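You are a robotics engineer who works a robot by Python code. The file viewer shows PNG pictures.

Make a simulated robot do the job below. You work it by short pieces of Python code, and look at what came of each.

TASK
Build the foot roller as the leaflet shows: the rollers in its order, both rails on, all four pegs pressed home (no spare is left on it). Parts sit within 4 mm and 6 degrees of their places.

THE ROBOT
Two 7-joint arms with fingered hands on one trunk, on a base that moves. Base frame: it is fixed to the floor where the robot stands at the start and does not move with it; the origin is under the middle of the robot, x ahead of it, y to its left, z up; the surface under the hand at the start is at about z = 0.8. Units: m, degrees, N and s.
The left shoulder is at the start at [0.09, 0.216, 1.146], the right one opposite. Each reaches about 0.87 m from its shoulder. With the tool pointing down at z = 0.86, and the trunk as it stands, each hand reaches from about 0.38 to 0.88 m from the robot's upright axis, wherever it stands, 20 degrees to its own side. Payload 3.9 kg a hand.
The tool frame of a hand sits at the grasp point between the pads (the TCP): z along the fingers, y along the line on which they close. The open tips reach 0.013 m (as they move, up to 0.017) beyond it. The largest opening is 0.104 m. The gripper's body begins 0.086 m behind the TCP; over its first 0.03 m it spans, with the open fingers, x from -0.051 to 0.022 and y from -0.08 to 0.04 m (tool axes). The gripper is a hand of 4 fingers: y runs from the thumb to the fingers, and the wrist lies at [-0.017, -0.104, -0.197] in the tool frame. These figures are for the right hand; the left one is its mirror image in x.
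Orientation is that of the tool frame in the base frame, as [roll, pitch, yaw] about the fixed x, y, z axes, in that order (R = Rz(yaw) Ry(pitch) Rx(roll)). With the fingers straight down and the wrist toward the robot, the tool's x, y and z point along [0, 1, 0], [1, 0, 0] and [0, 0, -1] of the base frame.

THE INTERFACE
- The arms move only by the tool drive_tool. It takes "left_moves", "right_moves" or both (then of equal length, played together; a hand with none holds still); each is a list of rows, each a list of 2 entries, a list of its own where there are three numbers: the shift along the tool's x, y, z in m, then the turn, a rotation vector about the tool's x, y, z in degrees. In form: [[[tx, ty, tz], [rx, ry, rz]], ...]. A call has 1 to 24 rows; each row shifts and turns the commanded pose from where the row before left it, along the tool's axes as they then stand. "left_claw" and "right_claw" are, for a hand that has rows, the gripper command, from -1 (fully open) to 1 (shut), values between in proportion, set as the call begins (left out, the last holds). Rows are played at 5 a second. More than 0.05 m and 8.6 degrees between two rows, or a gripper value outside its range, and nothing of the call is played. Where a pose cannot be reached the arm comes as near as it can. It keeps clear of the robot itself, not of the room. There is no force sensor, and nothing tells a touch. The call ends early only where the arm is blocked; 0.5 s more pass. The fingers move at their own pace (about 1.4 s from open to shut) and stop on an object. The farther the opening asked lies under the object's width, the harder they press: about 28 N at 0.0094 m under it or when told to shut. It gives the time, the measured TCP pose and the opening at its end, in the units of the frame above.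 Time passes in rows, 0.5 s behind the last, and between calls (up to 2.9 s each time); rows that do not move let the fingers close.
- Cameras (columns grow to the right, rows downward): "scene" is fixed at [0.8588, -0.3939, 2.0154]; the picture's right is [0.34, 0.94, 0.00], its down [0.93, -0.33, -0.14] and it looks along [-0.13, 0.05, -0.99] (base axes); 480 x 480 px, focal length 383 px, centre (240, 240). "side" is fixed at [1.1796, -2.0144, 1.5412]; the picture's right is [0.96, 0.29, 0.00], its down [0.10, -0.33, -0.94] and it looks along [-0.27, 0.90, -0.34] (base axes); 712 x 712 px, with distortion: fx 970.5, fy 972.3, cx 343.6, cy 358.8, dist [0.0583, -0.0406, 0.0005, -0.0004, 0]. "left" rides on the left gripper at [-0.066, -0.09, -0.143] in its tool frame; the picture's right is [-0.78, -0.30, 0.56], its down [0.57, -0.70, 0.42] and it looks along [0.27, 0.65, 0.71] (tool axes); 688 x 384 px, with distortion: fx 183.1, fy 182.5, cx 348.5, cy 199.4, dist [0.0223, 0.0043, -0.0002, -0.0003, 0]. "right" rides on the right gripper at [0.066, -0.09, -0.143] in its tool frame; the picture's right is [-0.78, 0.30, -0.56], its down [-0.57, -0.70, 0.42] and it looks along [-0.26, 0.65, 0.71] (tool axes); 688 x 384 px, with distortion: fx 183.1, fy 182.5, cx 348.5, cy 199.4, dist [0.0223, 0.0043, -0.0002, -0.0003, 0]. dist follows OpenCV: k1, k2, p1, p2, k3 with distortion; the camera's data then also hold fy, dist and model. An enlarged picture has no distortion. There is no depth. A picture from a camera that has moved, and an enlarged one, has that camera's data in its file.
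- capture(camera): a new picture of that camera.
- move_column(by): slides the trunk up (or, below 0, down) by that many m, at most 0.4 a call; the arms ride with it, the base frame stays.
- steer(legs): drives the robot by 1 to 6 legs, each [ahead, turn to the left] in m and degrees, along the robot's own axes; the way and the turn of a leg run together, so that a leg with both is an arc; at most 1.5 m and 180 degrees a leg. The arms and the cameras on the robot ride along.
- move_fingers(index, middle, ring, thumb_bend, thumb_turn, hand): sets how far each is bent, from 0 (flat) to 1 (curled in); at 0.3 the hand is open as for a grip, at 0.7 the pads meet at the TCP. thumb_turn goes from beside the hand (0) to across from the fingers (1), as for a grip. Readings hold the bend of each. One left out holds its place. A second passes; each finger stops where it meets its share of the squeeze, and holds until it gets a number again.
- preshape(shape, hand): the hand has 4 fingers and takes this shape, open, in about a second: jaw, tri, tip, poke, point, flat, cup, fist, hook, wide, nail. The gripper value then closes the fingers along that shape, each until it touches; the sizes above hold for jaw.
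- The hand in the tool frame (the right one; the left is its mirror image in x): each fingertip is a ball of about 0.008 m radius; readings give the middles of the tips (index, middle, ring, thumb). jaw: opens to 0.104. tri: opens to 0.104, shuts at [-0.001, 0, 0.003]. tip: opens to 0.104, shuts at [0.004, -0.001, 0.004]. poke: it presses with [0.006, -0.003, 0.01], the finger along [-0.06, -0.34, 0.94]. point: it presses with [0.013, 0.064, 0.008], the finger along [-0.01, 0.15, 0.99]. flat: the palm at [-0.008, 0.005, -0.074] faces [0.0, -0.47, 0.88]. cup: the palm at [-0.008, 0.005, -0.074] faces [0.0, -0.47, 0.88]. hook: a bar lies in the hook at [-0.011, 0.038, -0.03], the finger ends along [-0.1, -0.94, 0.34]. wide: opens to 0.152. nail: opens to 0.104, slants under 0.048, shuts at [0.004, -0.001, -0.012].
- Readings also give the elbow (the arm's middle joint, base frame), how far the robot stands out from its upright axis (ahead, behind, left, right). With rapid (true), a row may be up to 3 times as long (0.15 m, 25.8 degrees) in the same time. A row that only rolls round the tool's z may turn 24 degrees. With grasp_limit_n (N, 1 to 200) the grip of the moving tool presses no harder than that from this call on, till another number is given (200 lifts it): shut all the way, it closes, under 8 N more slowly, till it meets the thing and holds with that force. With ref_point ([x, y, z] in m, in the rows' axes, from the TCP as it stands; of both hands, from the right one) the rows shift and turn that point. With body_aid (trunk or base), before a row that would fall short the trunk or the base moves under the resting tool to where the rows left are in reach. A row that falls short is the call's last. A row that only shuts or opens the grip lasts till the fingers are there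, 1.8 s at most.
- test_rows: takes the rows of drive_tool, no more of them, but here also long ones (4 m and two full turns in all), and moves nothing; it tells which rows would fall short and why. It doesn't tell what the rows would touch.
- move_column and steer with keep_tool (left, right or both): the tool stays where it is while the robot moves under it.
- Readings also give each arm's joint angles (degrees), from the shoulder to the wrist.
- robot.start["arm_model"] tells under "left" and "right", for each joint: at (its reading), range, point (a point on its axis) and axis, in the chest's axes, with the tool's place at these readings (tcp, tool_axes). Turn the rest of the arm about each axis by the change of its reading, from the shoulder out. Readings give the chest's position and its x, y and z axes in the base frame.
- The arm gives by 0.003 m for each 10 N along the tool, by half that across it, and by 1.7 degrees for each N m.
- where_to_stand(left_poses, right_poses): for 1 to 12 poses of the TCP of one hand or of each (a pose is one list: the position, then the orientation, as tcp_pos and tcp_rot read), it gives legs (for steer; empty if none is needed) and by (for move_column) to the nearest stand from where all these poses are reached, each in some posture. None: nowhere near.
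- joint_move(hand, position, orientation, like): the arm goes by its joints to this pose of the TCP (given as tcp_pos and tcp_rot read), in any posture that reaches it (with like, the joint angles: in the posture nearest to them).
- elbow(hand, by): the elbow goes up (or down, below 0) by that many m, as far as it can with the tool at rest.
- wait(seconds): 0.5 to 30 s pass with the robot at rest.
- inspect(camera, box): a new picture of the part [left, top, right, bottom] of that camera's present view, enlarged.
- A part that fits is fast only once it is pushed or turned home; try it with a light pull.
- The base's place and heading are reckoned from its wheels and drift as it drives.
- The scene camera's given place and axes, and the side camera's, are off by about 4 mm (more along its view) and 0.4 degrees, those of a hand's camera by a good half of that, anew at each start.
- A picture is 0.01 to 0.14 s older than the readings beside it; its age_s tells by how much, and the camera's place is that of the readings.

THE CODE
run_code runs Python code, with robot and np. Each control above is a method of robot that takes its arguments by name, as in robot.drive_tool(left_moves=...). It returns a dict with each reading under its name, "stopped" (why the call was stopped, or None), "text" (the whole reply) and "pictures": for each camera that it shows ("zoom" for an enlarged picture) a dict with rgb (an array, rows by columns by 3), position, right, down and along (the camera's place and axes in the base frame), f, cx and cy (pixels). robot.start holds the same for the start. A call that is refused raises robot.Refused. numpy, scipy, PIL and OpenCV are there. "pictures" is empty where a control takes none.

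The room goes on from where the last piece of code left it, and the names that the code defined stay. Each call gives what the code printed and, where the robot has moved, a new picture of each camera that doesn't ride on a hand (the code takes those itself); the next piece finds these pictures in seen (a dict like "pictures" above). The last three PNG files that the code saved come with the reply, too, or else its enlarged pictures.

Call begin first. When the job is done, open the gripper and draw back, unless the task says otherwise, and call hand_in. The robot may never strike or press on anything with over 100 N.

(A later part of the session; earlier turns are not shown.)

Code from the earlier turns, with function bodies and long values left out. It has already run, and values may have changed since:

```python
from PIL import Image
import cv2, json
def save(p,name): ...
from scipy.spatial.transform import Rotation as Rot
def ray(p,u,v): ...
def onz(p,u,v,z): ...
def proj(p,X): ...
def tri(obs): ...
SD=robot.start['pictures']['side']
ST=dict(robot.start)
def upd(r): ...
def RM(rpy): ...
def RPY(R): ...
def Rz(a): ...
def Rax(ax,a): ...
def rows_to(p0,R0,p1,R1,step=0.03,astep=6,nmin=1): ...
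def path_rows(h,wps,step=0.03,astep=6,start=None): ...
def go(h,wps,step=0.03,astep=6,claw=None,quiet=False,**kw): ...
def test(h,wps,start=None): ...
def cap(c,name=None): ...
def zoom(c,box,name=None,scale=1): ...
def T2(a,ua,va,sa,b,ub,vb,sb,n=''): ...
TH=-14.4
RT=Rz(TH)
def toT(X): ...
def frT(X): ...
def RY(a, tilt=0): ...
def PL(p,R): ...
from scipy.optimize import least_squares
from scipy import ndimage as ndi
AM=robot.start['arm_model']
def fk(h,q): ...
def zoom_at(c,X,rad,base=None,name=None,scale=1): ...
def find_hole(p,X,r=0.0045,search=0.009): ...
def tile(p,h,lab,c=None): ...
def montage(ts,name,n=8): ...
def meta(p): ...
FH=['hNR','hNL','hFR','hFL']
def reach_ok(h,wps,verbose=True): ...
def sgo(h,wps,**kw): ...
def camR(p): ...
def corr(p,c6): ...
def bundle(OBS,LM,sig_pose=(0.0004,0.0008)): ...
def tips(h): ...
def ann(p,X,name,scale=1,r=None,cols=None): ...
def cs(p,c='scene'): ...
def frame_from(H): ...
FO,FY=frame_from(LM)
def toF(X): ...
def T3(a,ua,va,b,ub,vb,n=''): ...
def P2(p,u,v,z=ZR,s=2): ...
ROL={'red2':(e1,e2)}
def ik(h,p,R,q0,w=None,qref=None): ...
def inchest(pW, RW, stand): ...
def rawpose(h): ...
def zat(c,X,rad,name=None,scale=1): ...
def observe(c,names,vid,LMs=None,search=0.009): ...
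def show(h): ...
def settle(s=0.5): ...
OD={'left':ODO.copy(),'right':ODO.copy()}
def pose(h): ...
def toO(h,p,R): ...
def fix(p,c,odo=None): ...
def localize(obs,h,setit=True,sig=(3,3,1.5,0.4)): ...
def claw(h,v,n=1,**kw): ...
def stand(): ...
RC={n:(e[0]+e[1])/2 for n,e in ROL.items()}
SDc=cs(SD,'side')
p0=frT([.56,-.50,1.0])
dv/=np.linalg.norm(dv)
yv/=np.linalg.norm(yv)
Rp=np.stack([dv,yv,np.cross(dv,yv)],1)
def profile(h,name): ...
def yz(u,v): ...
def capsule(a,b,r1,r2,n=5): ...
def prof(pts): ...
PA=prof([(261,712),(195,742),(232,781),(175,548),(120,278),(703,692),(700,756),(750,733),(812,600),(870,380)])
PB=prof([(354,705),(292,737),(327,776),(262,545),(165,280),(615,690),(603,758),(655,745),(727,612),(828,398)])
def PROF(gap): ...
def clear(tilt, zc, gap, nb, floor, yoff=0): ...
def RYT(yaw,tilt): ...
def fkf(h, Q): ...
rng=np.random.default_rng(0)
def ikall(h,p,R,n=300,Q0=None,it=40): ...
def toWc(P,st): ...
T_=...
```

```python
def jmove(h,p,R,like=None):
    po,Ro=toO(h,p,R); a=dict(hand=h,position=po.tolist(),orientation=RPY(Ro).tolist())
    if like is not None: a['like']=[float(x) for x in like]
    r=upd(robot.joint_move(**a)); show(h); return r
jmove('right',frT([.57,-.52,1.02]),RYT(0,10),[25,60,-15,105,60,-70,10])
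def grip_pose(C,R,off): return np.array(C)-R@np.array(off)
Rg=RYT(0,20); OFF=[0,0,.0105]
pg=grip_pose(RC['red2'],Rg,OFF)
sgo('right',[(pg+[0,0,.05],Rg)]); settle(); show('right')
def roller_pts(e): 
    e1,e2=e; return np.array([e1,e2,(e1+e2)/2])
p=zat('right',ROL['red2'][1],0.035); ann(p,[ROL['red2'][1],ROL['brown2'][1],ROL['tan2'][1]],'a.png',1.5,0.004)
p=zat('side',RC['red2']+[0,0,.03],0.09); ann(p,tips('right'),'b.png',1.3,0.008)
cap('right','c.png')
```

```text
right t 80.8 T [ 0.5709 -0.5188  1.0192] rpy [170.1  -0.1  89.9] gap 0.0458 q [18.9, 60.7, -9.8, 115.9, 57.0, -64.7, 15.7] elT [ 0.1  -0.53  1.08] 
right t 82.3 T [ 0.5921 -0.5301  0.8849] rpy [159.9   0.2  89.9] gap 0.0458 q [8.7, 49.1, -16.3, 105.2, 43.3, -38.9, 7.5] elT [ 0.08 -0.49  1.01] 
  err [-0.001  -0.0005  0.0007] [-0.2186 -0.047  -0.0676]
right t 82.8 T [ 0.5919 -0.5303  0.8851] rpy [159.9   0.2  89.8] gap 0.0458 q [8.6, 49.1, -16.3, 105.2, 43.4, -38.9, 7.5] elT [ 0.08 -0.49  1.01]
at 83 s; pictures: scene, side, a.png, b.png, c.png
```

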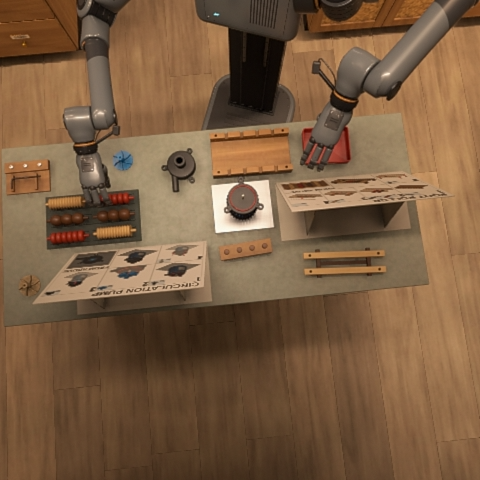

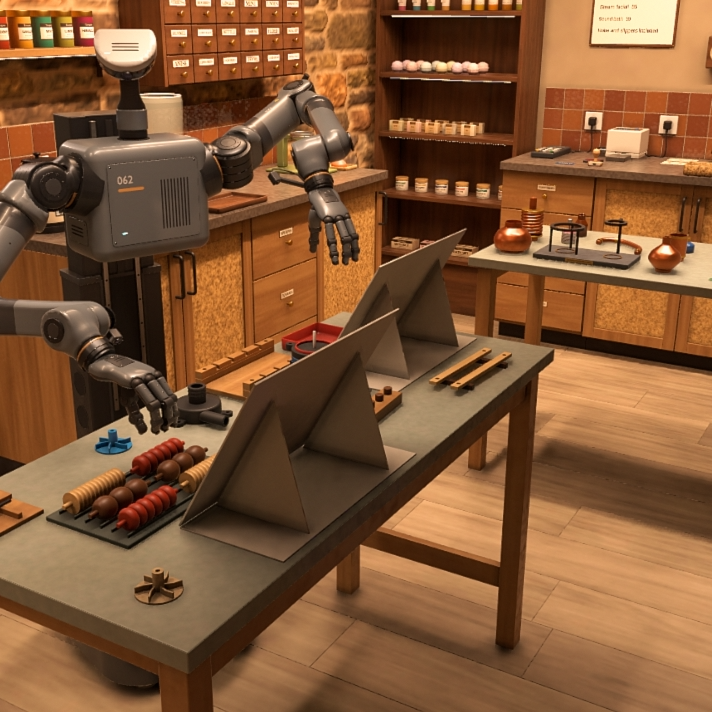

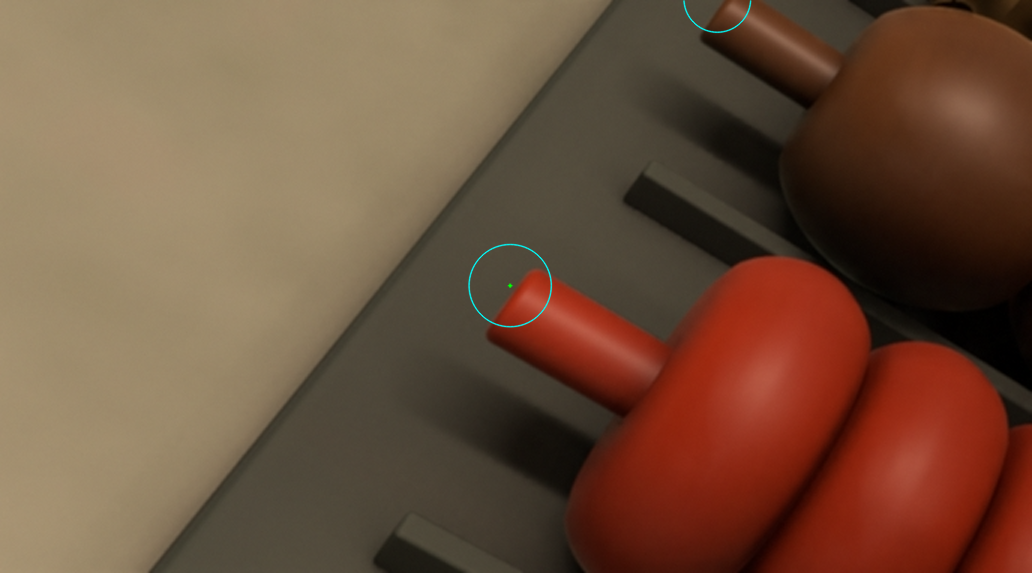

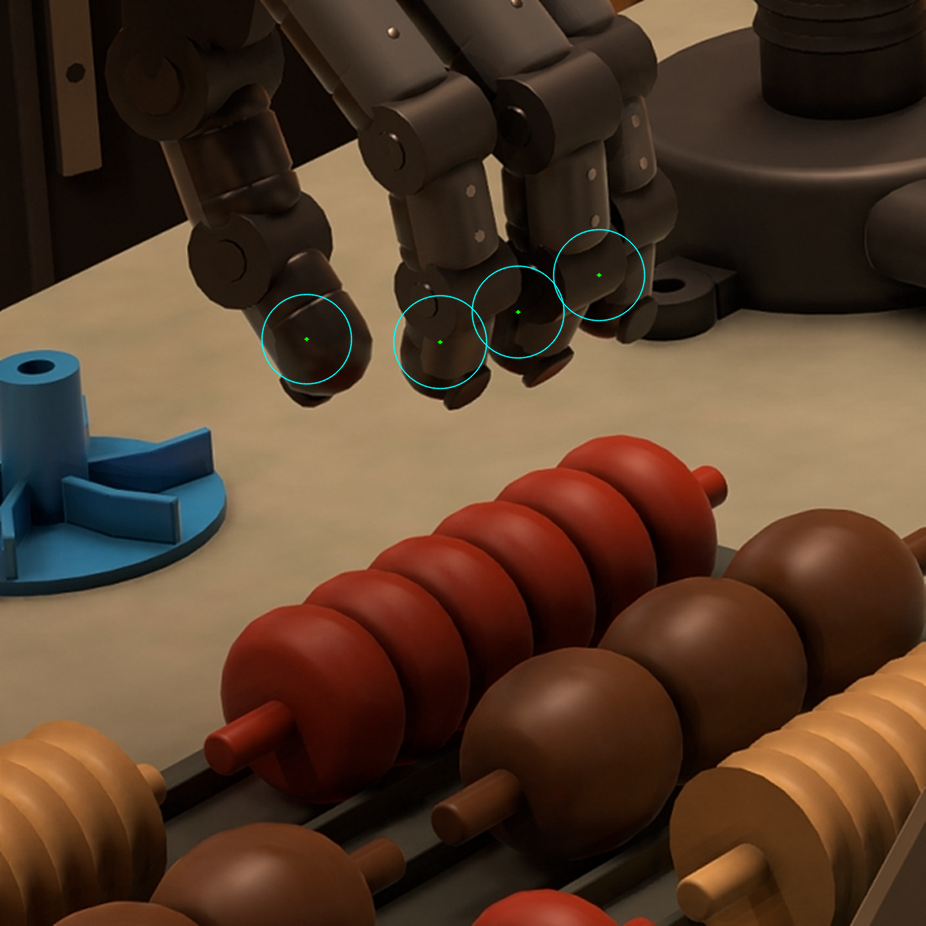

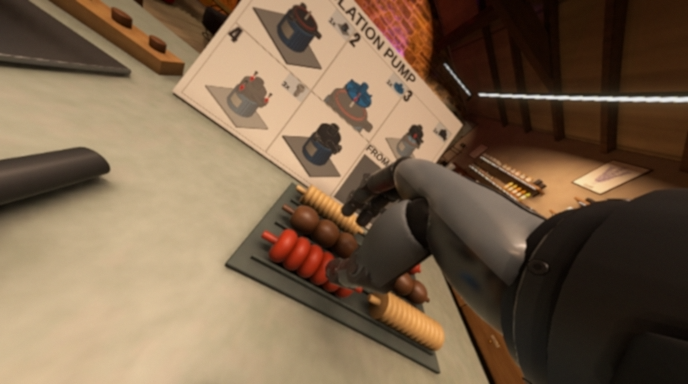

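```python
def nudge(h,dT): OD[h][:3]+=frT(np.array(dT)/1000)
OD_frame=OD['right'].copy()
nudge('right',[2.8,0.8,-1.3])
claw('right',0.16)
sgo('right',[(pg+[0,0,.022],Rg)],step=0.015); settle(); show('right')
sgo('right',[(pg+[0,0,.008],Rg)],step=0.007); settle(); show('right')
p=zat('right',RC['red2']+frT([0,.03,0]),0.05); ann(p,[ROL['red2'][1],ROL['brown2'][1],ROL['tan2'][1]],'a.png',1.5,0.004)
p=zat('side',RC['red2']+[0,0,.015],0.065); ann(p,tips('right'),'b.png',1.3,0.008)
```

```text
right claw 0.16 gap 0.0444 tips [[8.5, 28.7, 4.0], [-10.7, 30.3, 4.3], [-32.9, 29.7, 1.0], [-0.4, -29.6, 3.4]] [0.53, 0.53, 0.53, 0.53, 1.0] 
right t 84.5 T [ 0.5941 -0.5297  0.8561] rpy [159.9   0.2  89.9] gap 0.0441 q [7.9, 47.4, -17.8, 102.4, 42.5, -35.8, 5.9] elT [ 0.08 -0.49  1.01] 
  err [ 0.0011 -0.0006 -0.0001] [-0.2186 -0.047  -0.0676]
right t 85.0 T [ 0.5941 -0.5298  0.8561] rpy [159.9   0.2  89.8] gap 0.0441 q [7.9, 47.5, -17.8, 102.4, 42.5, -35.9, 5.9] elT [ 0.08 -0.49  1.01] 
right t 85.7 T [ 0.5927 -0.5307  0.8419] rpy [159.9  -0.3  90.4] gap 0.0441 q [7.7, 47.3, -18.6, 100.9, 44.0, -33.9, 4.3] elT [ 0.08 -0.48  1.  ] 
  err [-0.0005 -0.0012 -0.0003] [ 0.2664 -0.1705  0.432 ]
right t 86.2 T [ 0.5927 -0.5305  0.8422] rpy [159.9  -0.3  90.4] gap 0.0441 q [7.7, 47.3, -18.6, 100.9, 43.9, -34.0, 4.3] elT [ 0.08 -0.48  1.  ]
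at 86 s; pictures: scene, side, a.png, b.png
```

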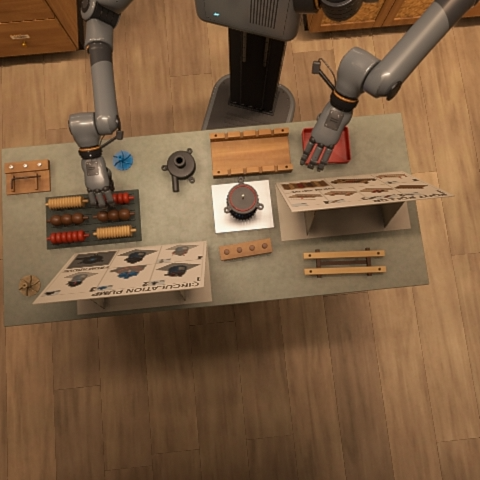

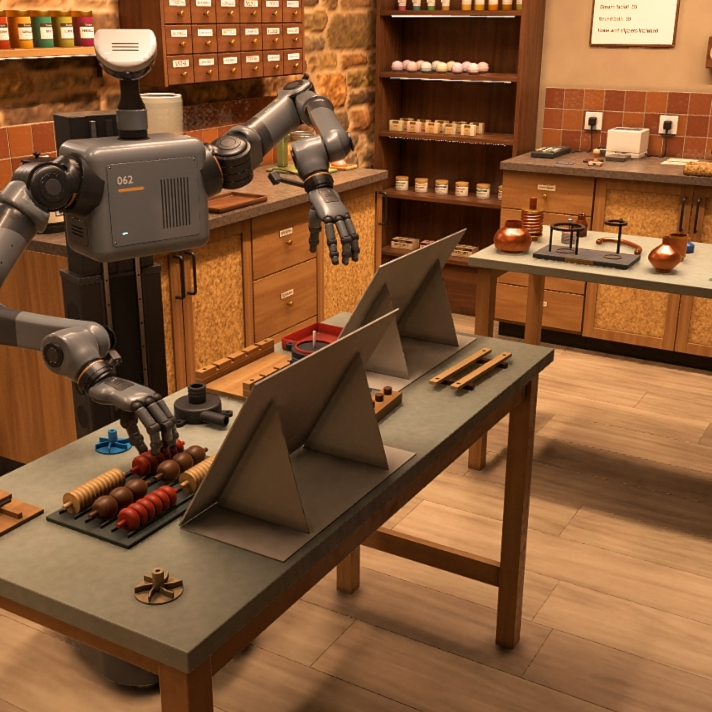

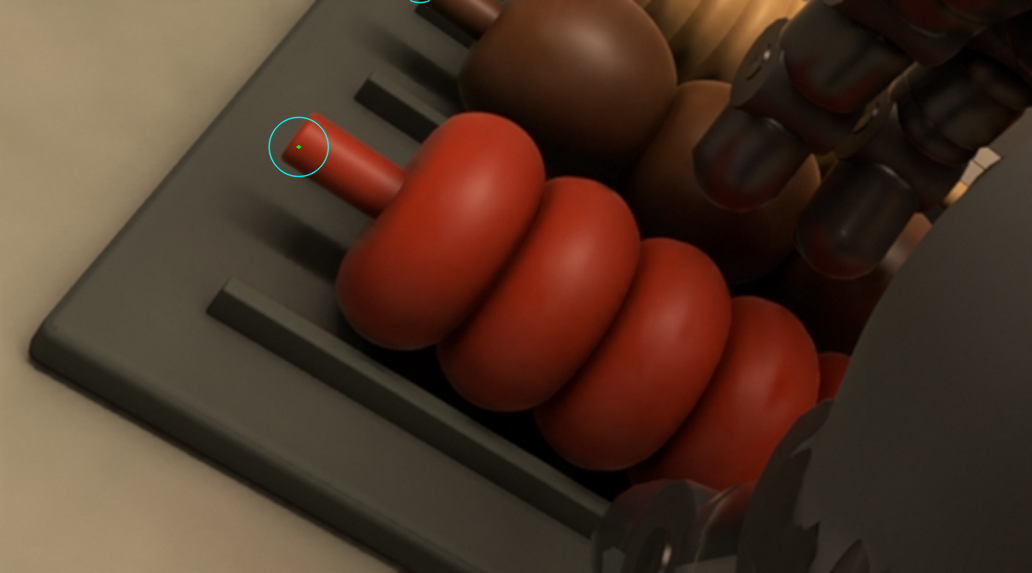

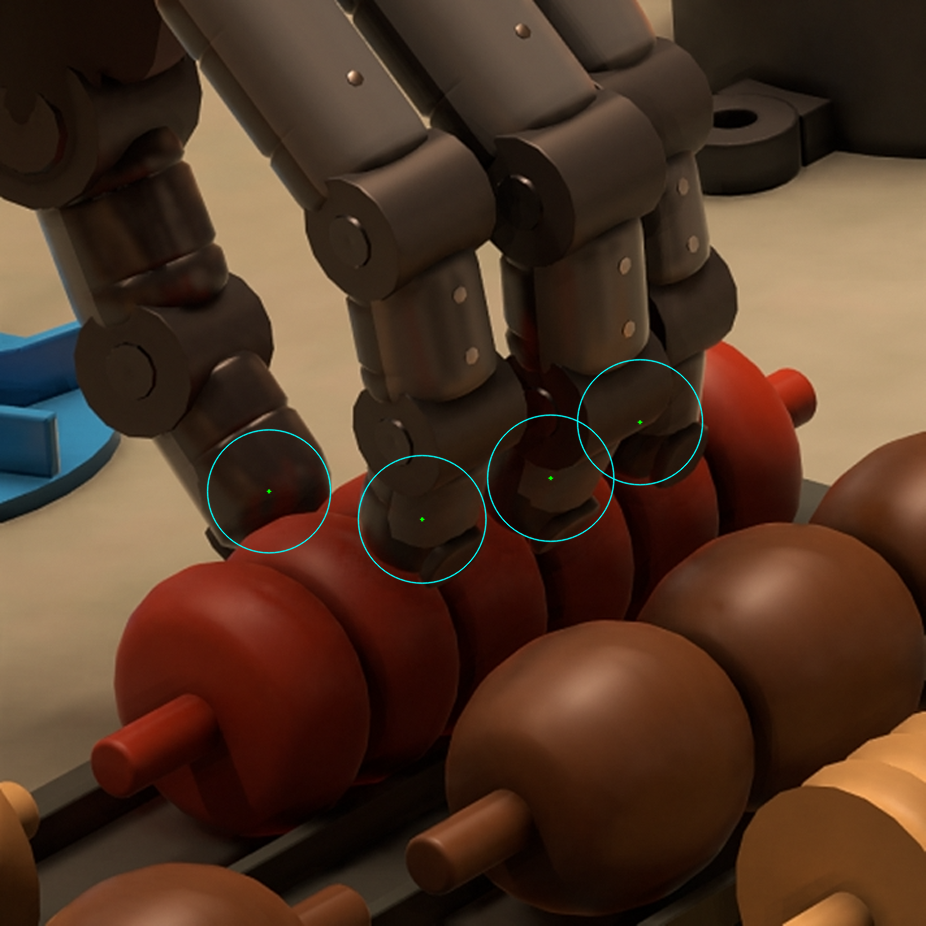

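```python
sgo('right',[(pg+frT([0,0.0005,0]),Rg)],step=0.004); settle(); show('right')
claw('right',1,grasp_limit_n=12); settle(); show('right'); print(np.array(ST['right_fingertips'])*1000)
p=zat('right',RC['red2']+frT([0,.02,0]),0.055); ann(p,[ROL['red2'][1],ROL['brown2'][1],ROL['tan2'][1]],'a.png',1.5,0.004)
p=zat('side',RC['red2']+[0,0,.015],0.065); ann(p,[ROL['red2'][0],ROL['brown2'][0],*tips('right')],'b.png',1.3)
```

```text
right t 87.3 T [ 0.5921 -0.527   0.8348] rpy [160.    0.   89.9] gap 0.0441 q [7.3, 45.9, -18.9, 100.3, 41.4, -33.6, 4.9] elT [ 0.08 -0.48  1.  ] 
  err [-0.0003  0.002   0.0006] [-0.     -0.     -0.0678]
right t 87.8 T [ 0.5921 -0.5273  0.835 ] rpy [160.    0.   89.9] gap 0.0441 q [7.3, 45.9, -18.9, 100.3, 41.5, -33.5, 4.9] elT [ 0.08 -0.48  1.  ] 
right claw 1 gap 0.0276 tips [[8.3, 21.8, 3.5], [-11.0, 22.2, 4.8], [-30.8, 21.1, 0.8], [0.3, -23.0, 2.9]] [0.59, 0.59, 0.6, 0.59, 1.0] 
right t 89.8 T [ 0.5935 -0.5281  0.8356] rpy [159.9   0.1  90.1] gap 0.0271 q [7.4, 46.0, -18.9, 100.4, 41.6, -33.5, 4.8] elT [ 0.08 -0.48  1.  ] 
[[  8.3  21.8   3.5]
 [-11.   22.2   4.8]
 [-30.8  21.1   0.8]
 [  0.3 -23.    2.9]]
at 90 s; pictures: scene, side, a.png, b.png
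```

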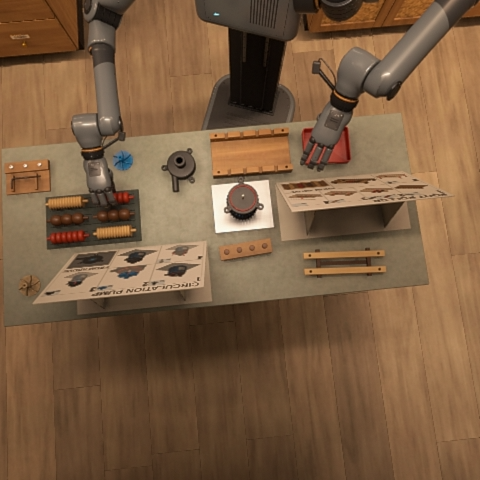

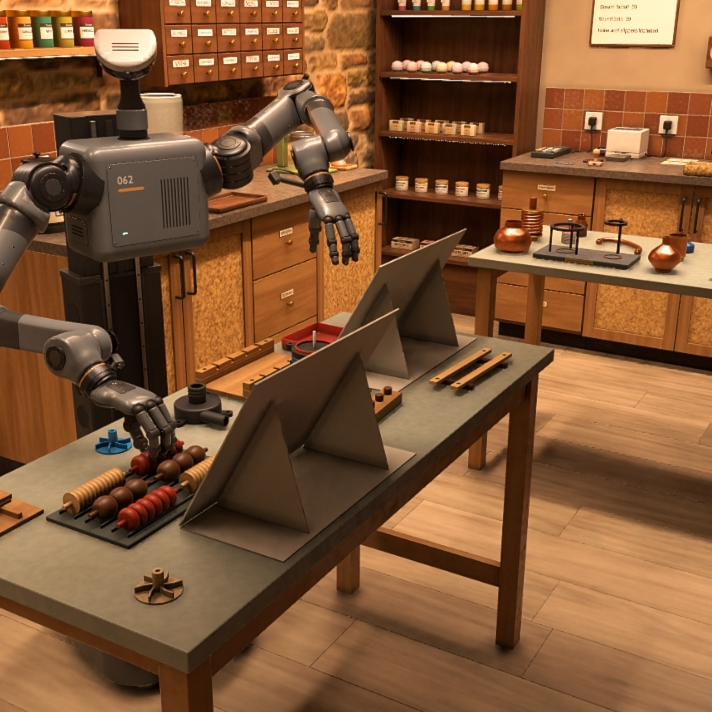

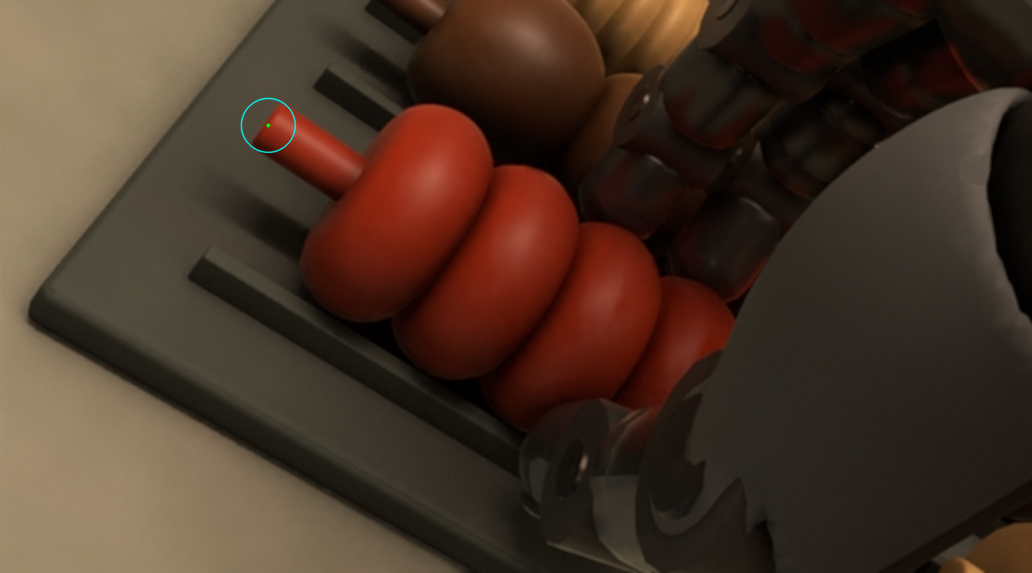

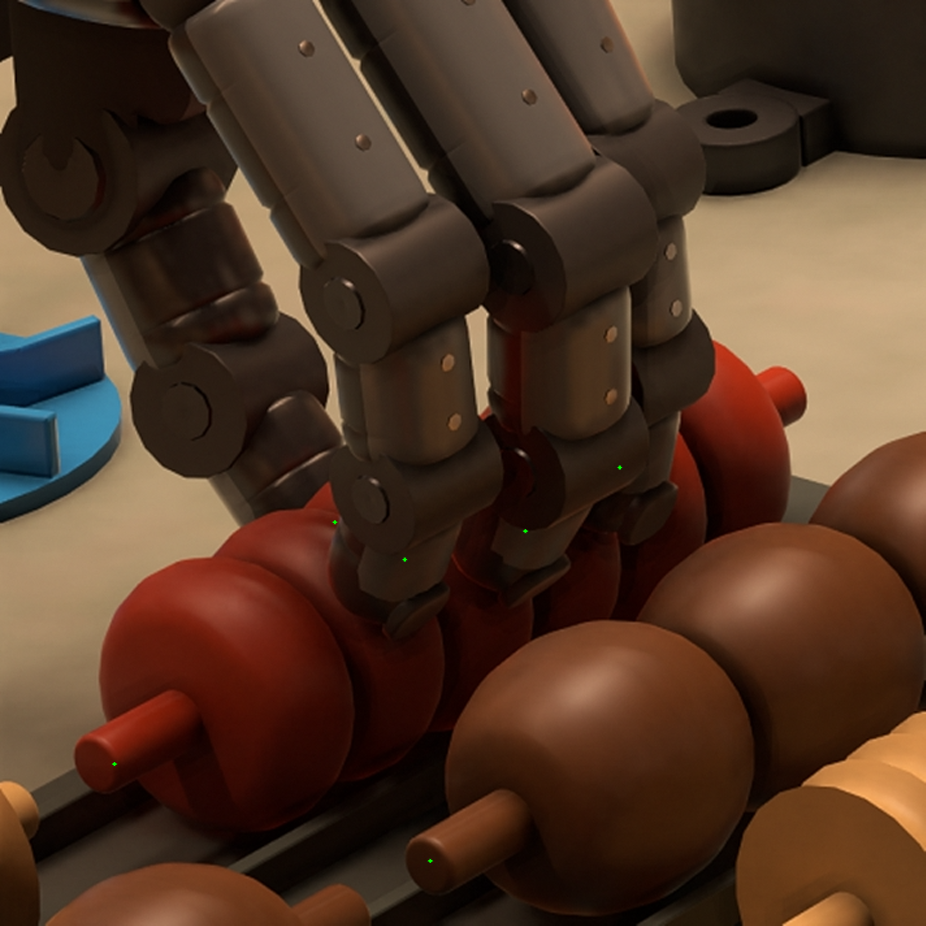

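```python
p0,R0=pose('right')
sgo('right',[(p0+[0,0,.016],None)],step=0.004); settle(); show('right')
box=[215,175,375,315]
za=fix(zoom('right',box,'a.png',1.5),'right')
settle(4); show('right')
zb=fix(zoom('right',box,'b.png',1.5),'right')
p=zat('side',RC['red2']+[0,0,.025],0.065,'c.png',1.3)
```

```text
right t 91.0 T [ 0.5919 -0.5281  0.8502] rpy [160.1   0.   90. ] gap 0.0265 q [7.5, 47.0, -18.0, 102.2, 41.9, -35.3, 5.9] elT [ 0.08 -0.48  1.  ] 
  err [-0.0016  0.0004 -0.0014] [ 0.1464  0.1691 -0.1002]
right t 91.5 T [ 0.592  -0.5282  0.8501] rpy [160.1  -0.   90.1] gap 0.0254 q [7.5, 47.0, -18.0, 102.2, 41.9, -35.3, 5.8] elT [ 0.08 -0.48  1.  ] 
right t 95.5 T [ 0.592  -0.5281  0.85  ] rpy [160.1  -0.   90.1] gap 0.0249 q [7.5, 47.0, -18.0, 102.2, 41.9, -35.3, 5.8] elT [ 0.08 -0.48  1.  ]
at 96 s; pictures: scene, side, a.png, b.png, c.png
```

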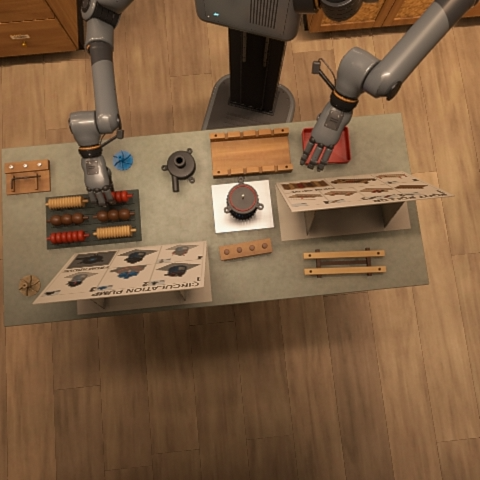

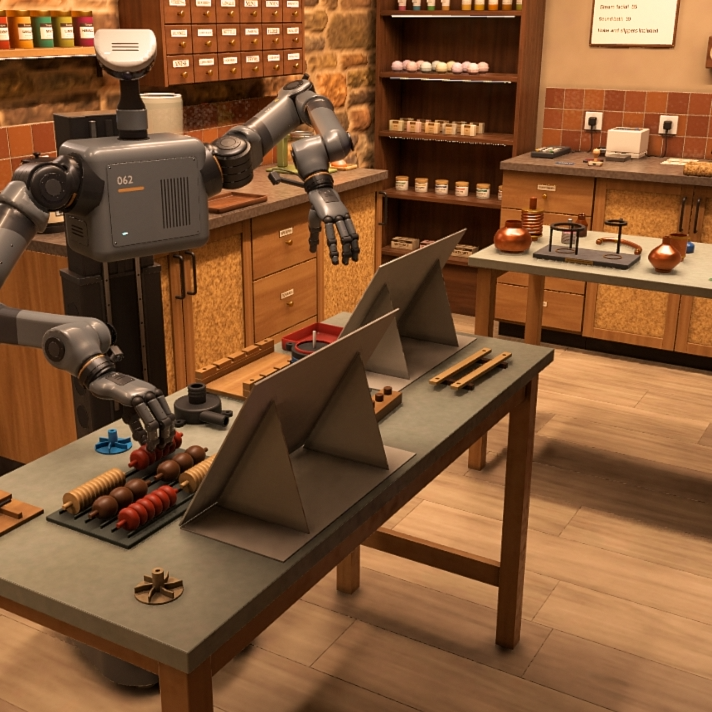

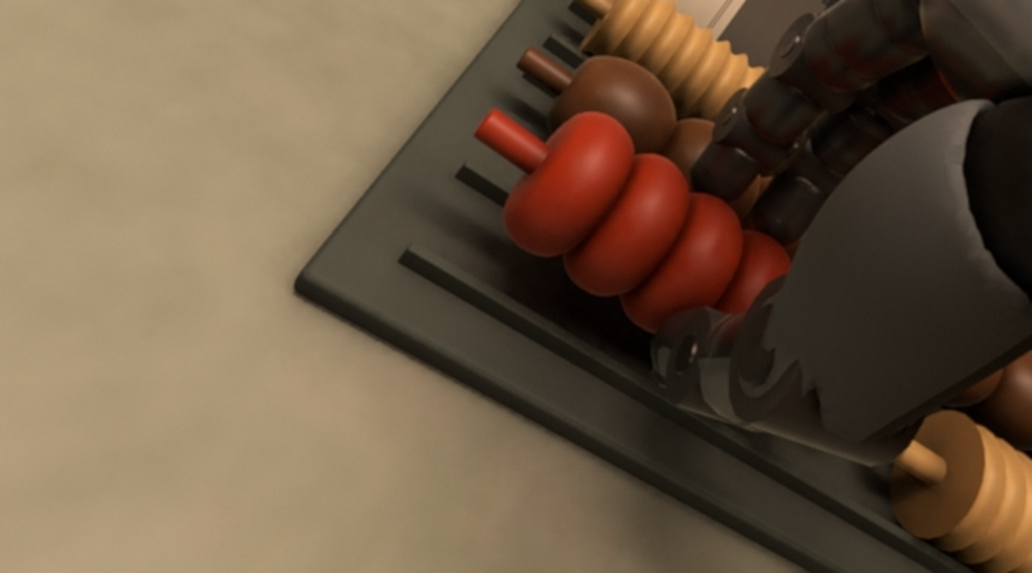

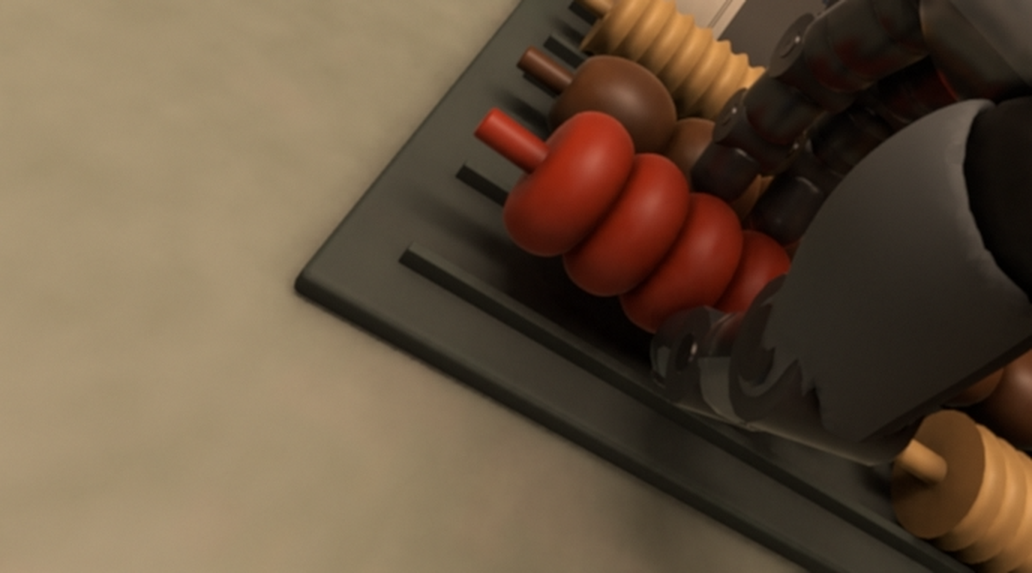

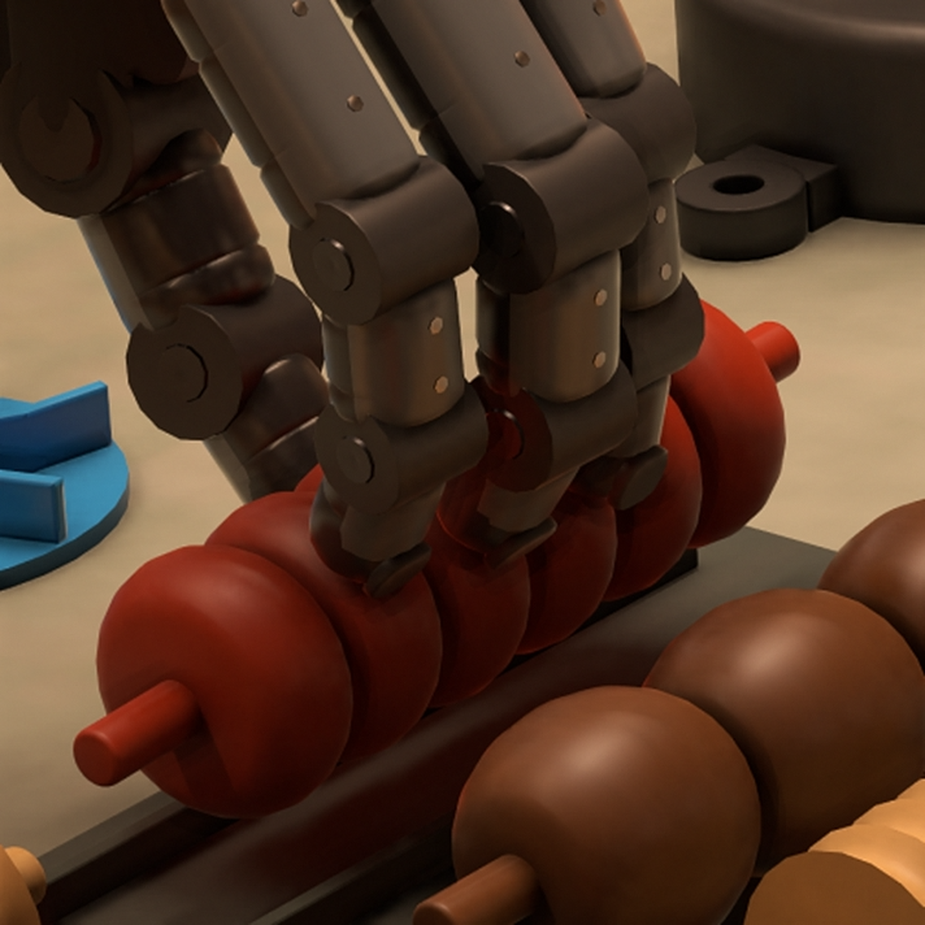

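```python
def frF(b,a,z): return FO+Rz(FY)@np.array([b,a,z])/1000
FYT=FY-TH
OD_mat=OD['right'].copy()
p0,R0=pose('right')
sgo('right',[(p0+[0,0,.05],None,0.012),(frT([.56,-.48,.95]),RYT(10,5),0.02),(frT([.49,-.25,.95]),RYT(80,0),0.02),(frF(0,-25,70),RYT(90+FYT,0),0.02)],astep=5)
OD['right']=OD_frame.copy(); settle(); show('right')
localize(observe('right',FH,'r'),'right'); localize(observe('left',FH,'l'),'left')
sgo('right',[(frF(0,-25,40),RYT(90+FYT,0),0.01)]); settle()
localize(observe('right',FH,'r'),'right'); show('right')
C0=pose('right')[0]+[0,0,-.012]
V=[zat(c,C0,0.075,n,s) for c,n,s in(('right','a.png',1.5),('scene','b.png',2),('left','c.png',1.5))]
```

```text
right t 102.9 T [ 0.4872 -0.1027  0.912 ] rpy [-179.7    0.2  179.1] gap 0.0244 q [41.7, 33.1, -51.6, 121.2, 75.6, -77.1, -29.6] elT [ 0.26 -0.45  1.03] 
  err [0.0038 0.0003 0.0005] [-0.3417 -0.1151 -0.4009]
right t 103.4 T [ 0.4842 -0.1036  0.9134] rpy [-179.8    0.2  179.1] gap 0.0247 q [41.6, 33.2, -51.6, 121.3, 75.5, -77.0, -29.6] elT [ 0.26 -0.45  1.03] 
right r [('hNR', 9.3), ('hNL', 9.0), ('hFR', 9.0)]
right shift(T) mm [ 1.21  1.69 -0.82] yaw -0.04 rms 0.04 n 3
left l [('hNR', 9.0), ('hNL', 9.2), ('hFL', 9.1)]
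left shift(T) mm [-0.03 -0.01 -0.03] yaw 0.0 rms 0.04 n 3
right t 104.5 T [ 0.4828 -0.1062  0.8803] rpy [-179.9   -0.4  179.6] gap 0.0247 q [39.5, 33.1, -53.8, 119.0, 74.2, -74.9, -32.9] elT [ 0.25 -0.45  1.02] 
  err [-0.0013 -0.002  -0.0012] [0.0058 0.4123 0.0561]
right r [('hNR', 8.9), ('hNL', 8.8), ('hFR', 8.8)]
right shift(T) mm [ 0.12 -1.81  1.11] yaw 0.01 rms 0.09 n 3
right t 105.0 T [ 0.4828 -0.1079  0.8816] rpy [-179.9   -0.4  179.6] gap 0.0247 q [39.5, 33.2, -53.8, 119.1, 74.2, -74.9, -32.8] elT [ 0.25 -0.45  1.02]
at 105 s; pictures: scene, side, a.png, b.png, c.png
```

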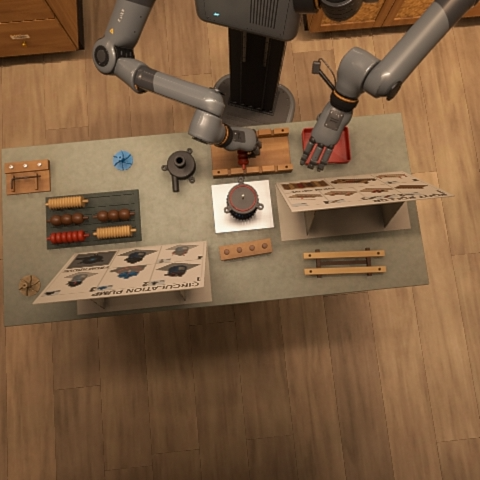

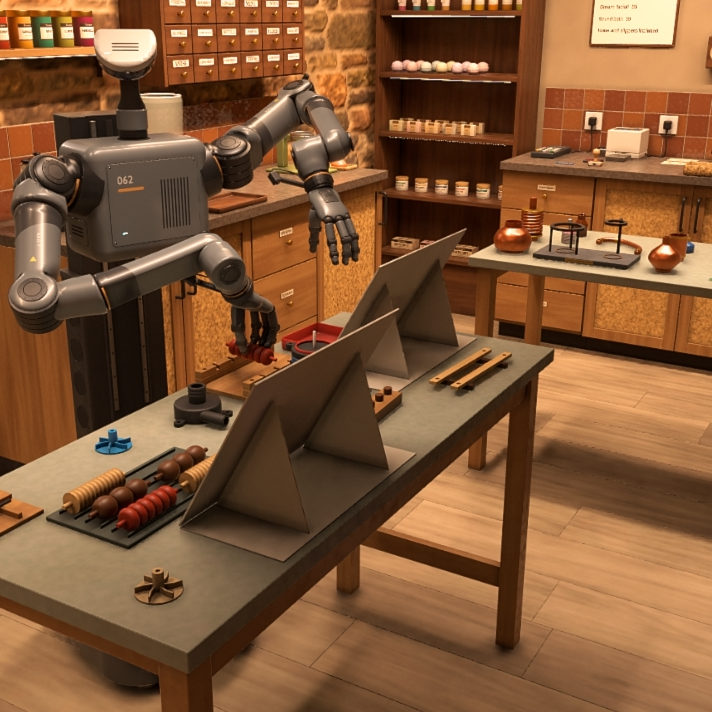

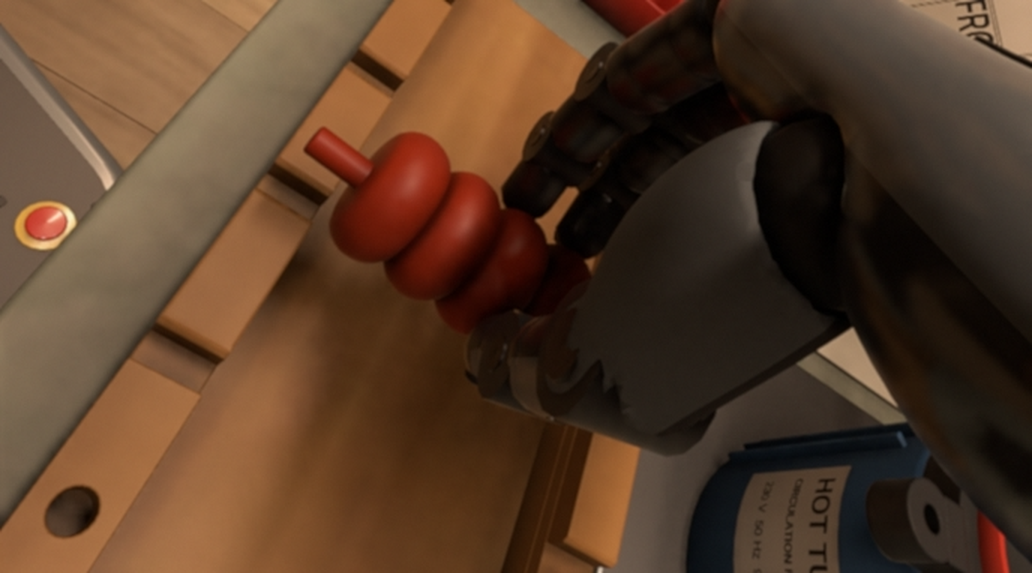

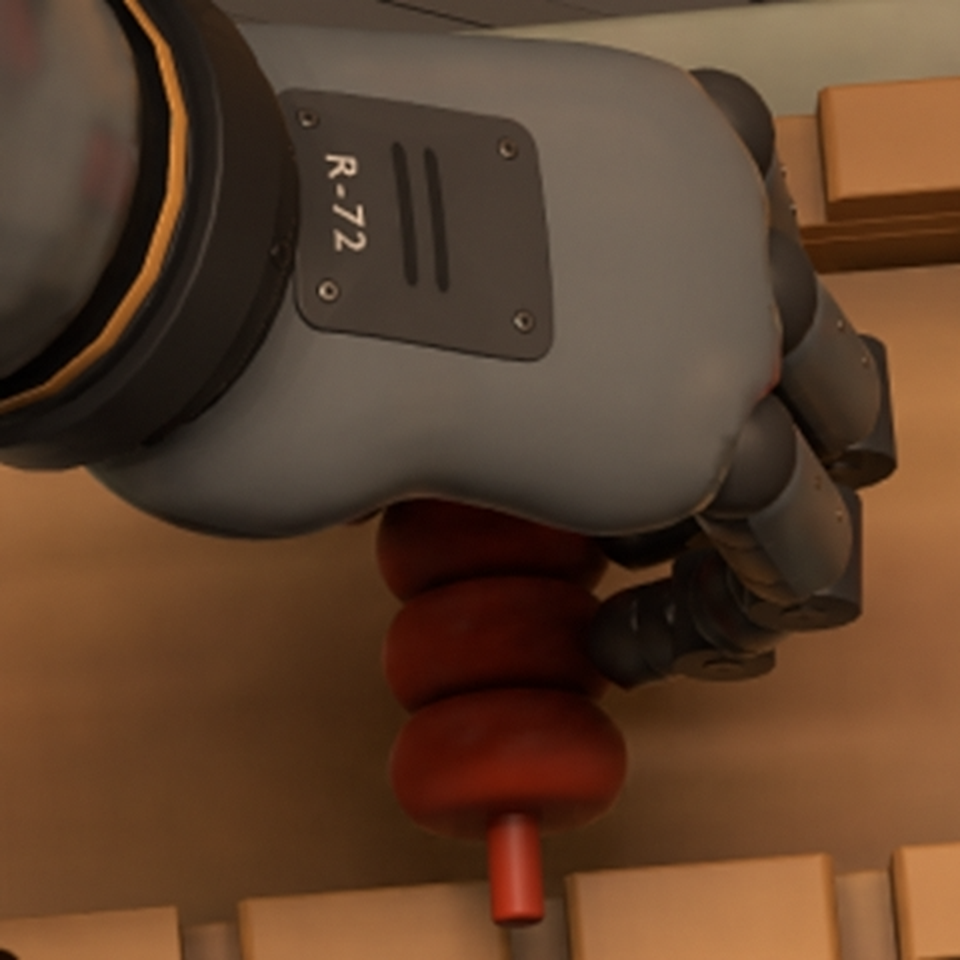

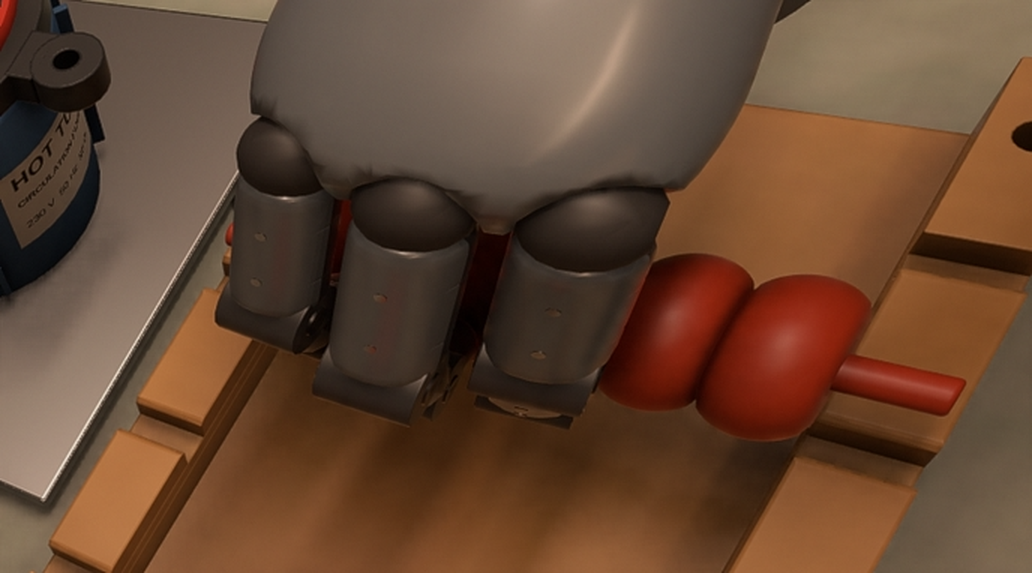

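```python
def unit(v): v=np.array(v,float); return v/np.linalg.norm(v)
def cyl_feats(p,c,d,s0,s1,r,end=True,nseg=2):
    # silhouette groups of a cylinder piece from s0 to s1 along d; end face at s1. returns list of (pts3d, outward dirs3d)
    G=[]; v=unit(c+d*(s0+s1)/2-p['position']); n=unit(np.cross(d,v)); m=np.cross(n,d)
    dist=np.linalg.norm(np.cross(c-p['position'],d)); sa=r/dist
    mm=unit((p['position']-c)-((p['position']-c)@d)*d)
    for sg in(1,-1):
        nn=sg*n*np.sqrt(1-sa*sa)+mm*sa
        for j in range(nseg):
            ss=s0+(s1-s0)*(j+np.linspace(.1,.8,6))/nseg
            G.append((c+ss[:,None]*d+r*nn,np.tile(nn,(6,1)),'side'))
    if end:
        sg=np.sign(s1-s0); face=((p['position']-(c+d*s1))@d)*sg>0
        base=-mm if face else mm; vv=unit(c+d*s1-p['position']); out=unit(d*sg-(d*sg@vv)*vv)
        for a0 in(-25,0,25):
            th=np.radians(a0+np.linspace(-10,10,5)); G.append((c+d*s1+(r-0.0003)*(np.cos(th)[:,None]*base+np.sin(th)[:,None]*n),np.tile(out,(5,1)),'end'))
    return G
def edge_meas(p,G,w):
    if '_f' not in p: p['_f']=np.stack([ndi.gaussian_filter(np.sqrt(np.asarray(p['rgb'])[...,i].astype(float)+10),1.0) for i in range(3)],-1)
    F=p['_f']; out=[]; t=np.linspace(-w,w,41)
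    for X,N,kind in G:
        a=proj(p,X); b=proj(p,X+N*0.001); dv=(b-a); 
        if kind=='side':
            tg=unit(a[-1]-a[0]); nn=np.array([-tg[1],tg[0]]); dv=(dv@nn)[:,None]*nn
        pts=a[:,None]+dv[:,None]*t[None,:,None]*1000-0.5
        if pts.min()<0 or pts[...,0].max()>F.shape[1]-1 or pts[...,1].max()>F.shape[0]-1: out.append(None); continue
        pr=np.stack([ndi.map_coordinates(F[...,i],[pts[...,1],pts[...,0]],order=1) for i in range(3)],-1).mean(0)
        g=np.linalg.norm(np.gradient(pr,axis=0),axis=1)/((t[1]-t[0])*1000); gw=g*np.exp(-0.5*(t/w)**2); j=int(np.argmax(gw[1:-1]))+1
        lo,hi=max(0,j-5),min(41,j+6); ww=np.maximum(g[lo:hi]-0.6*g[j],0); tj=(t[lo:hi]*ww).sum()/ww.sum()
        sc=np.linalg.norm(dv.mean(0)); nn=dv.mean(0)/sc
        out.append(((a+dv*tj*1000).mean(0),nn,sc,g[j]))
    return out
def fit_rev(views,c,d,ws=(.002,.0015,.001,.0007,.0007),prior=(0.01,0.1)):
    # views: list of (pic,[(s0,s1,r,end),...])
    c=np.array(c,float); d=unit(d); c0,d0=c.copy(),d.copy()
    for w in ws:
        M=[edge_meas(p,sum([cyl_feats(p,c,d,*s) for s in sg],[]),w) for p,sg in views]
        e1=unit(np.cross(d,[0.3,0.5,0.81])); e2=np.cross(d,e1)
        def mk(x): return c+x[:3]/1000,unit(d+(e1*x[3]+e2*x[4])/60)
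        def res(x):
            cc,dd=mk(x); r=[]
            for (p,sg),m in zip(views,M):
                for g,mi in zip(sum([cyl_feats(p,cc,dd,*s) for s in sg],[]),m):
                    if mi is not None: r.append((proj(p,g[0]).mean(0)-mi[0])@mi[1]/mi[2]*min(1,mi[3]/1.5))
            return np.array(r+list((cc-c0)/prior[0]*0.2)+list((dd-d0)/prior[1]*0.2))
        s=least_squares(res,np.zeros(5),loss='cauchy',f_scale=0.3); c,d=mk(s.x)
    return c,d,float(np.median(np.abs(s.fun[:-6])))
def rev_tiles(views,c,d,sz=240,rad=0.014):
    ts=[]
    for p,sg in views:
        cen=c+d*np.mean([(s[0]+s[1])/2 for s in sg]); uv=proj(p,cen)[0]; rp=rad*p['f']/((cen-p['position'])@p['along']); s=sz/2/rp
        t=cv2.warpAffine(np.asarray(p['rgb']).astype(np.uint8),np.array([[s,0,sz/2-s*(uv[0]-.5)-.5],[0,s,sz/2-s*(uv[1]-.5)-.5]]),(sz,sz),flags=cv2.INTER_CUBIC)
        t=np.ascontiguousarray((255*(t/255.)**0.75).astype(np.uint8))
        for sgm in sg:
            for X,N,kd in cyl_feats(p,c,d,*sgm):
                for q in ((proj(p,X)-uv)*s+sz/2-.5): cv2.circle(t,(int(q[0]*16),int(q[1]*16)),14,(0,255,0),-1,cv2.LINE_AA,4)
        ts.append(t)
    return ts
HL=0.0657
AXN=[(-0.056,-HL,0.004,True)]; AXF=[(0.056,HL,0.004,True)]
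def roller_views(c,d,which):
    vs=[]
    for cam,e in which:
        p=zat(cam,c+d*e*0.06,0.022)
        if p is not None: vs.append((p,AXF if e>0 else AXN))
    return vs
def rep(c,d,a):
    f=toF(c)*1000; dd=Rz(FY).T@d
    print('roller centre F',f.round(2),'near end',(toF(c-d*.061)*1000).round(2),'far end',(toF(c+d*.061)*1000).round(2),'yaw',round(np.degrees(np.arctan2(dd[1],dd[0])),2),'pitch',round(np.degrees(np.arcsin(dd[2])),2))
near,_=tri([(V[0],314/1.5,139/1.5),(V[2],955/1.5,397/1.5)]); print(toF(near),_)
o,dr=ray(V[1],518/2,917/2); ts=np.linspace(1.1,1.4,3000); X=o+ts[:,None]*dr; far=onz(V[1],259,458.5,near[2]); print(toF(far),np.linalg.norm(far-near))
c,d=(near+far)/2,unit(far-near)
WH=[('right',-1),('left',-1),('side',-1),('scene',1),('side',1)]
vs=roller_views(c,d,WH); c,d,e=fit_rev(vs,c,d); rep(c,d,-25); print(e); montage(rev_tiles(vs,c,d),'a.png',5)
P,R=pose('right'); print('in hand',R.T@(c-P)*1000,R.T@d)
```

```text
[-0.0655 -0.0263  0.0306] [9.563789519611639e-05, 9.563789519603219e-05]
[ 0.0683 -0.0296  0.0306] 0.13379082997410238
roller centre F [ -0.18 -27.73  29.4 ] near end [-61.16 -26.19  29.88] far end [ 60.8  -29.27  28.91] yaw -1.45 pitch -0.46
0.09030835717484116
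in hand [-0.6208  1.2625 10.7204] [-0.9997 -0.0264  0.001 ]
at 105 s; pictures: a.png
```

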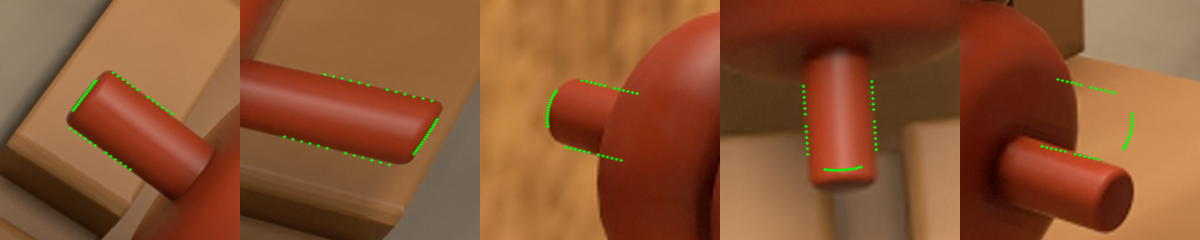

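```python
def score(views,c,d):
    s=0
    for p,sg in views:
        for m in edge_meas(p,sum([cyl_feats(p,c,d,*x) for x in sg],[]),0.0003):
            if m is not None: s+=min(m[3],3.0)
    return s
def fit_multi(vs,c,d,dz=(-8,-4,0,4),da=(0,)):
    best=None; near=c-d*HL; far=c+d*HL
    for z in dz:
      for a_ in da:
        d1=unit(far+np.array([0,0,z/1000])+frT([0,a_/1000,0])-near); c1,d1,e=fit_rev(vs,near+d1*HL,d1,ws=(.0025,.0015,.0008,.0006)); s=score(vs,c1,d1)
        if best is None or s>best[0]: best=(s,c1,d1,e)
    print('score',round(best[0],1),'med',round(best[3],3)); return best[1],best[2]
c,d=fit_multi(vs,c,d); rep(c,d,-25); montage(rev_tiles(vs,c,d),'a.png',5)
P,R=pose('right'); print('in hand',R.T@(c-P)*1000,R.T@d)
```

```text
score 102.6 med 0.048
roller centre F [ -0.33 -27.56  24.95] near end [-61.12 -26.22  29.89] far end [ 60.45 -28.91  20.01] yaw -1.27 pitch -4.65
in hand [-0.4991  1.4405 15.1705] [-0.997  -0.023   0.0741]
at 105 s; pictures: a.png
```

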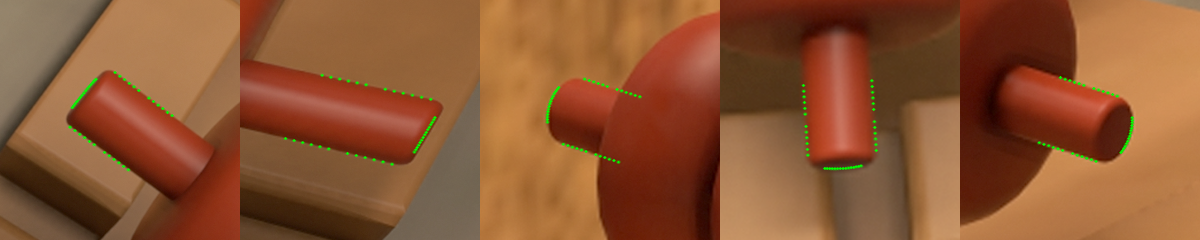

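```python
def rot_between(a,b):
    v=np.cross(a,b); s=np.linalg.norm(v)
    return np.eye(3) if s<1e-9 else Rot.from_rotvec(v/s*np.arctan2(s,a@b)).as_matrix()
def move_obj(h,c,d,ct,dt,step=0.004,astep=2,Rm=None):
    P,R=pose(h); Q=rot_between(d,dt) if Rm is None else Rm
    sgo(h,[(ct+Q@(P-c),Q@R)],step=step,astep=astep,quiet=True); settle()
INH={}
def set_inhand(h,c,d): P,R=pose(h); INH[h]=(R.T@(c-P),R.T@d)
def get_inhand(h): P,R=pose(h); return P+R@INH[h][0],R@INH[h][1]
def reloc(h,names=None,minn=2):
    o=observe(h,names or FH,h[0],search=0.007)
    if len(o)>=minn: localize(o,h)
    return len(o)
def meas_roller(WH,name='a.png',dz=(0,),da=(0,)):
    for cam in {w[0] for w in WH}&{'left','right'}: reloc(cam)
    c,d=get_inhand('right'); vs=roller_views(c,d,WH); c,d=fit_multi(vs,c,d,dz,da); rep(c,d,0); set_inhand('right',c,d)
    print('in hand',INH['right'][0]*1000,INH['right'][1],'gap',ST['right_finger_gap']); montage(rev_tiles(vs,c,d),name,len(vs)); return c,d
set_inhand('right',c,d)
DB=Rz(FY)@np.array([1,0,0.])
move_obj('right',c,d,frF(0,-25,9),DB)
c,d=meas_roller(WH)
```

```text
left l [('hNR', 9.0), ('hNL', 9.2), ('hFL', 9.1)]
left shift(T) mm [ 0.01 -0.06  0.07] yaw 0.0 rms 0.04 n 3
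right r [('hNR', 9.1), ('hNL', 8.8), ('hFR', 8.9)]
right shift(T) mm [-1.45  0.05 -0.86] yaw 0.07 rms 0.1 n 3
score 101.8 med 0.053
roller centre F [ -0.56 -25.29   8.91] near end [-61.56 -25.16   8.83] far end [ 60.44 -25.42   8.99] yaw -0.12 pitch 0.08
in hand [-1.3732  0.8936 15.3081] [-0.9969 -0.0237  0.0753] gap 0.0247
at 107 s; pictures: scene, side, a.png
```

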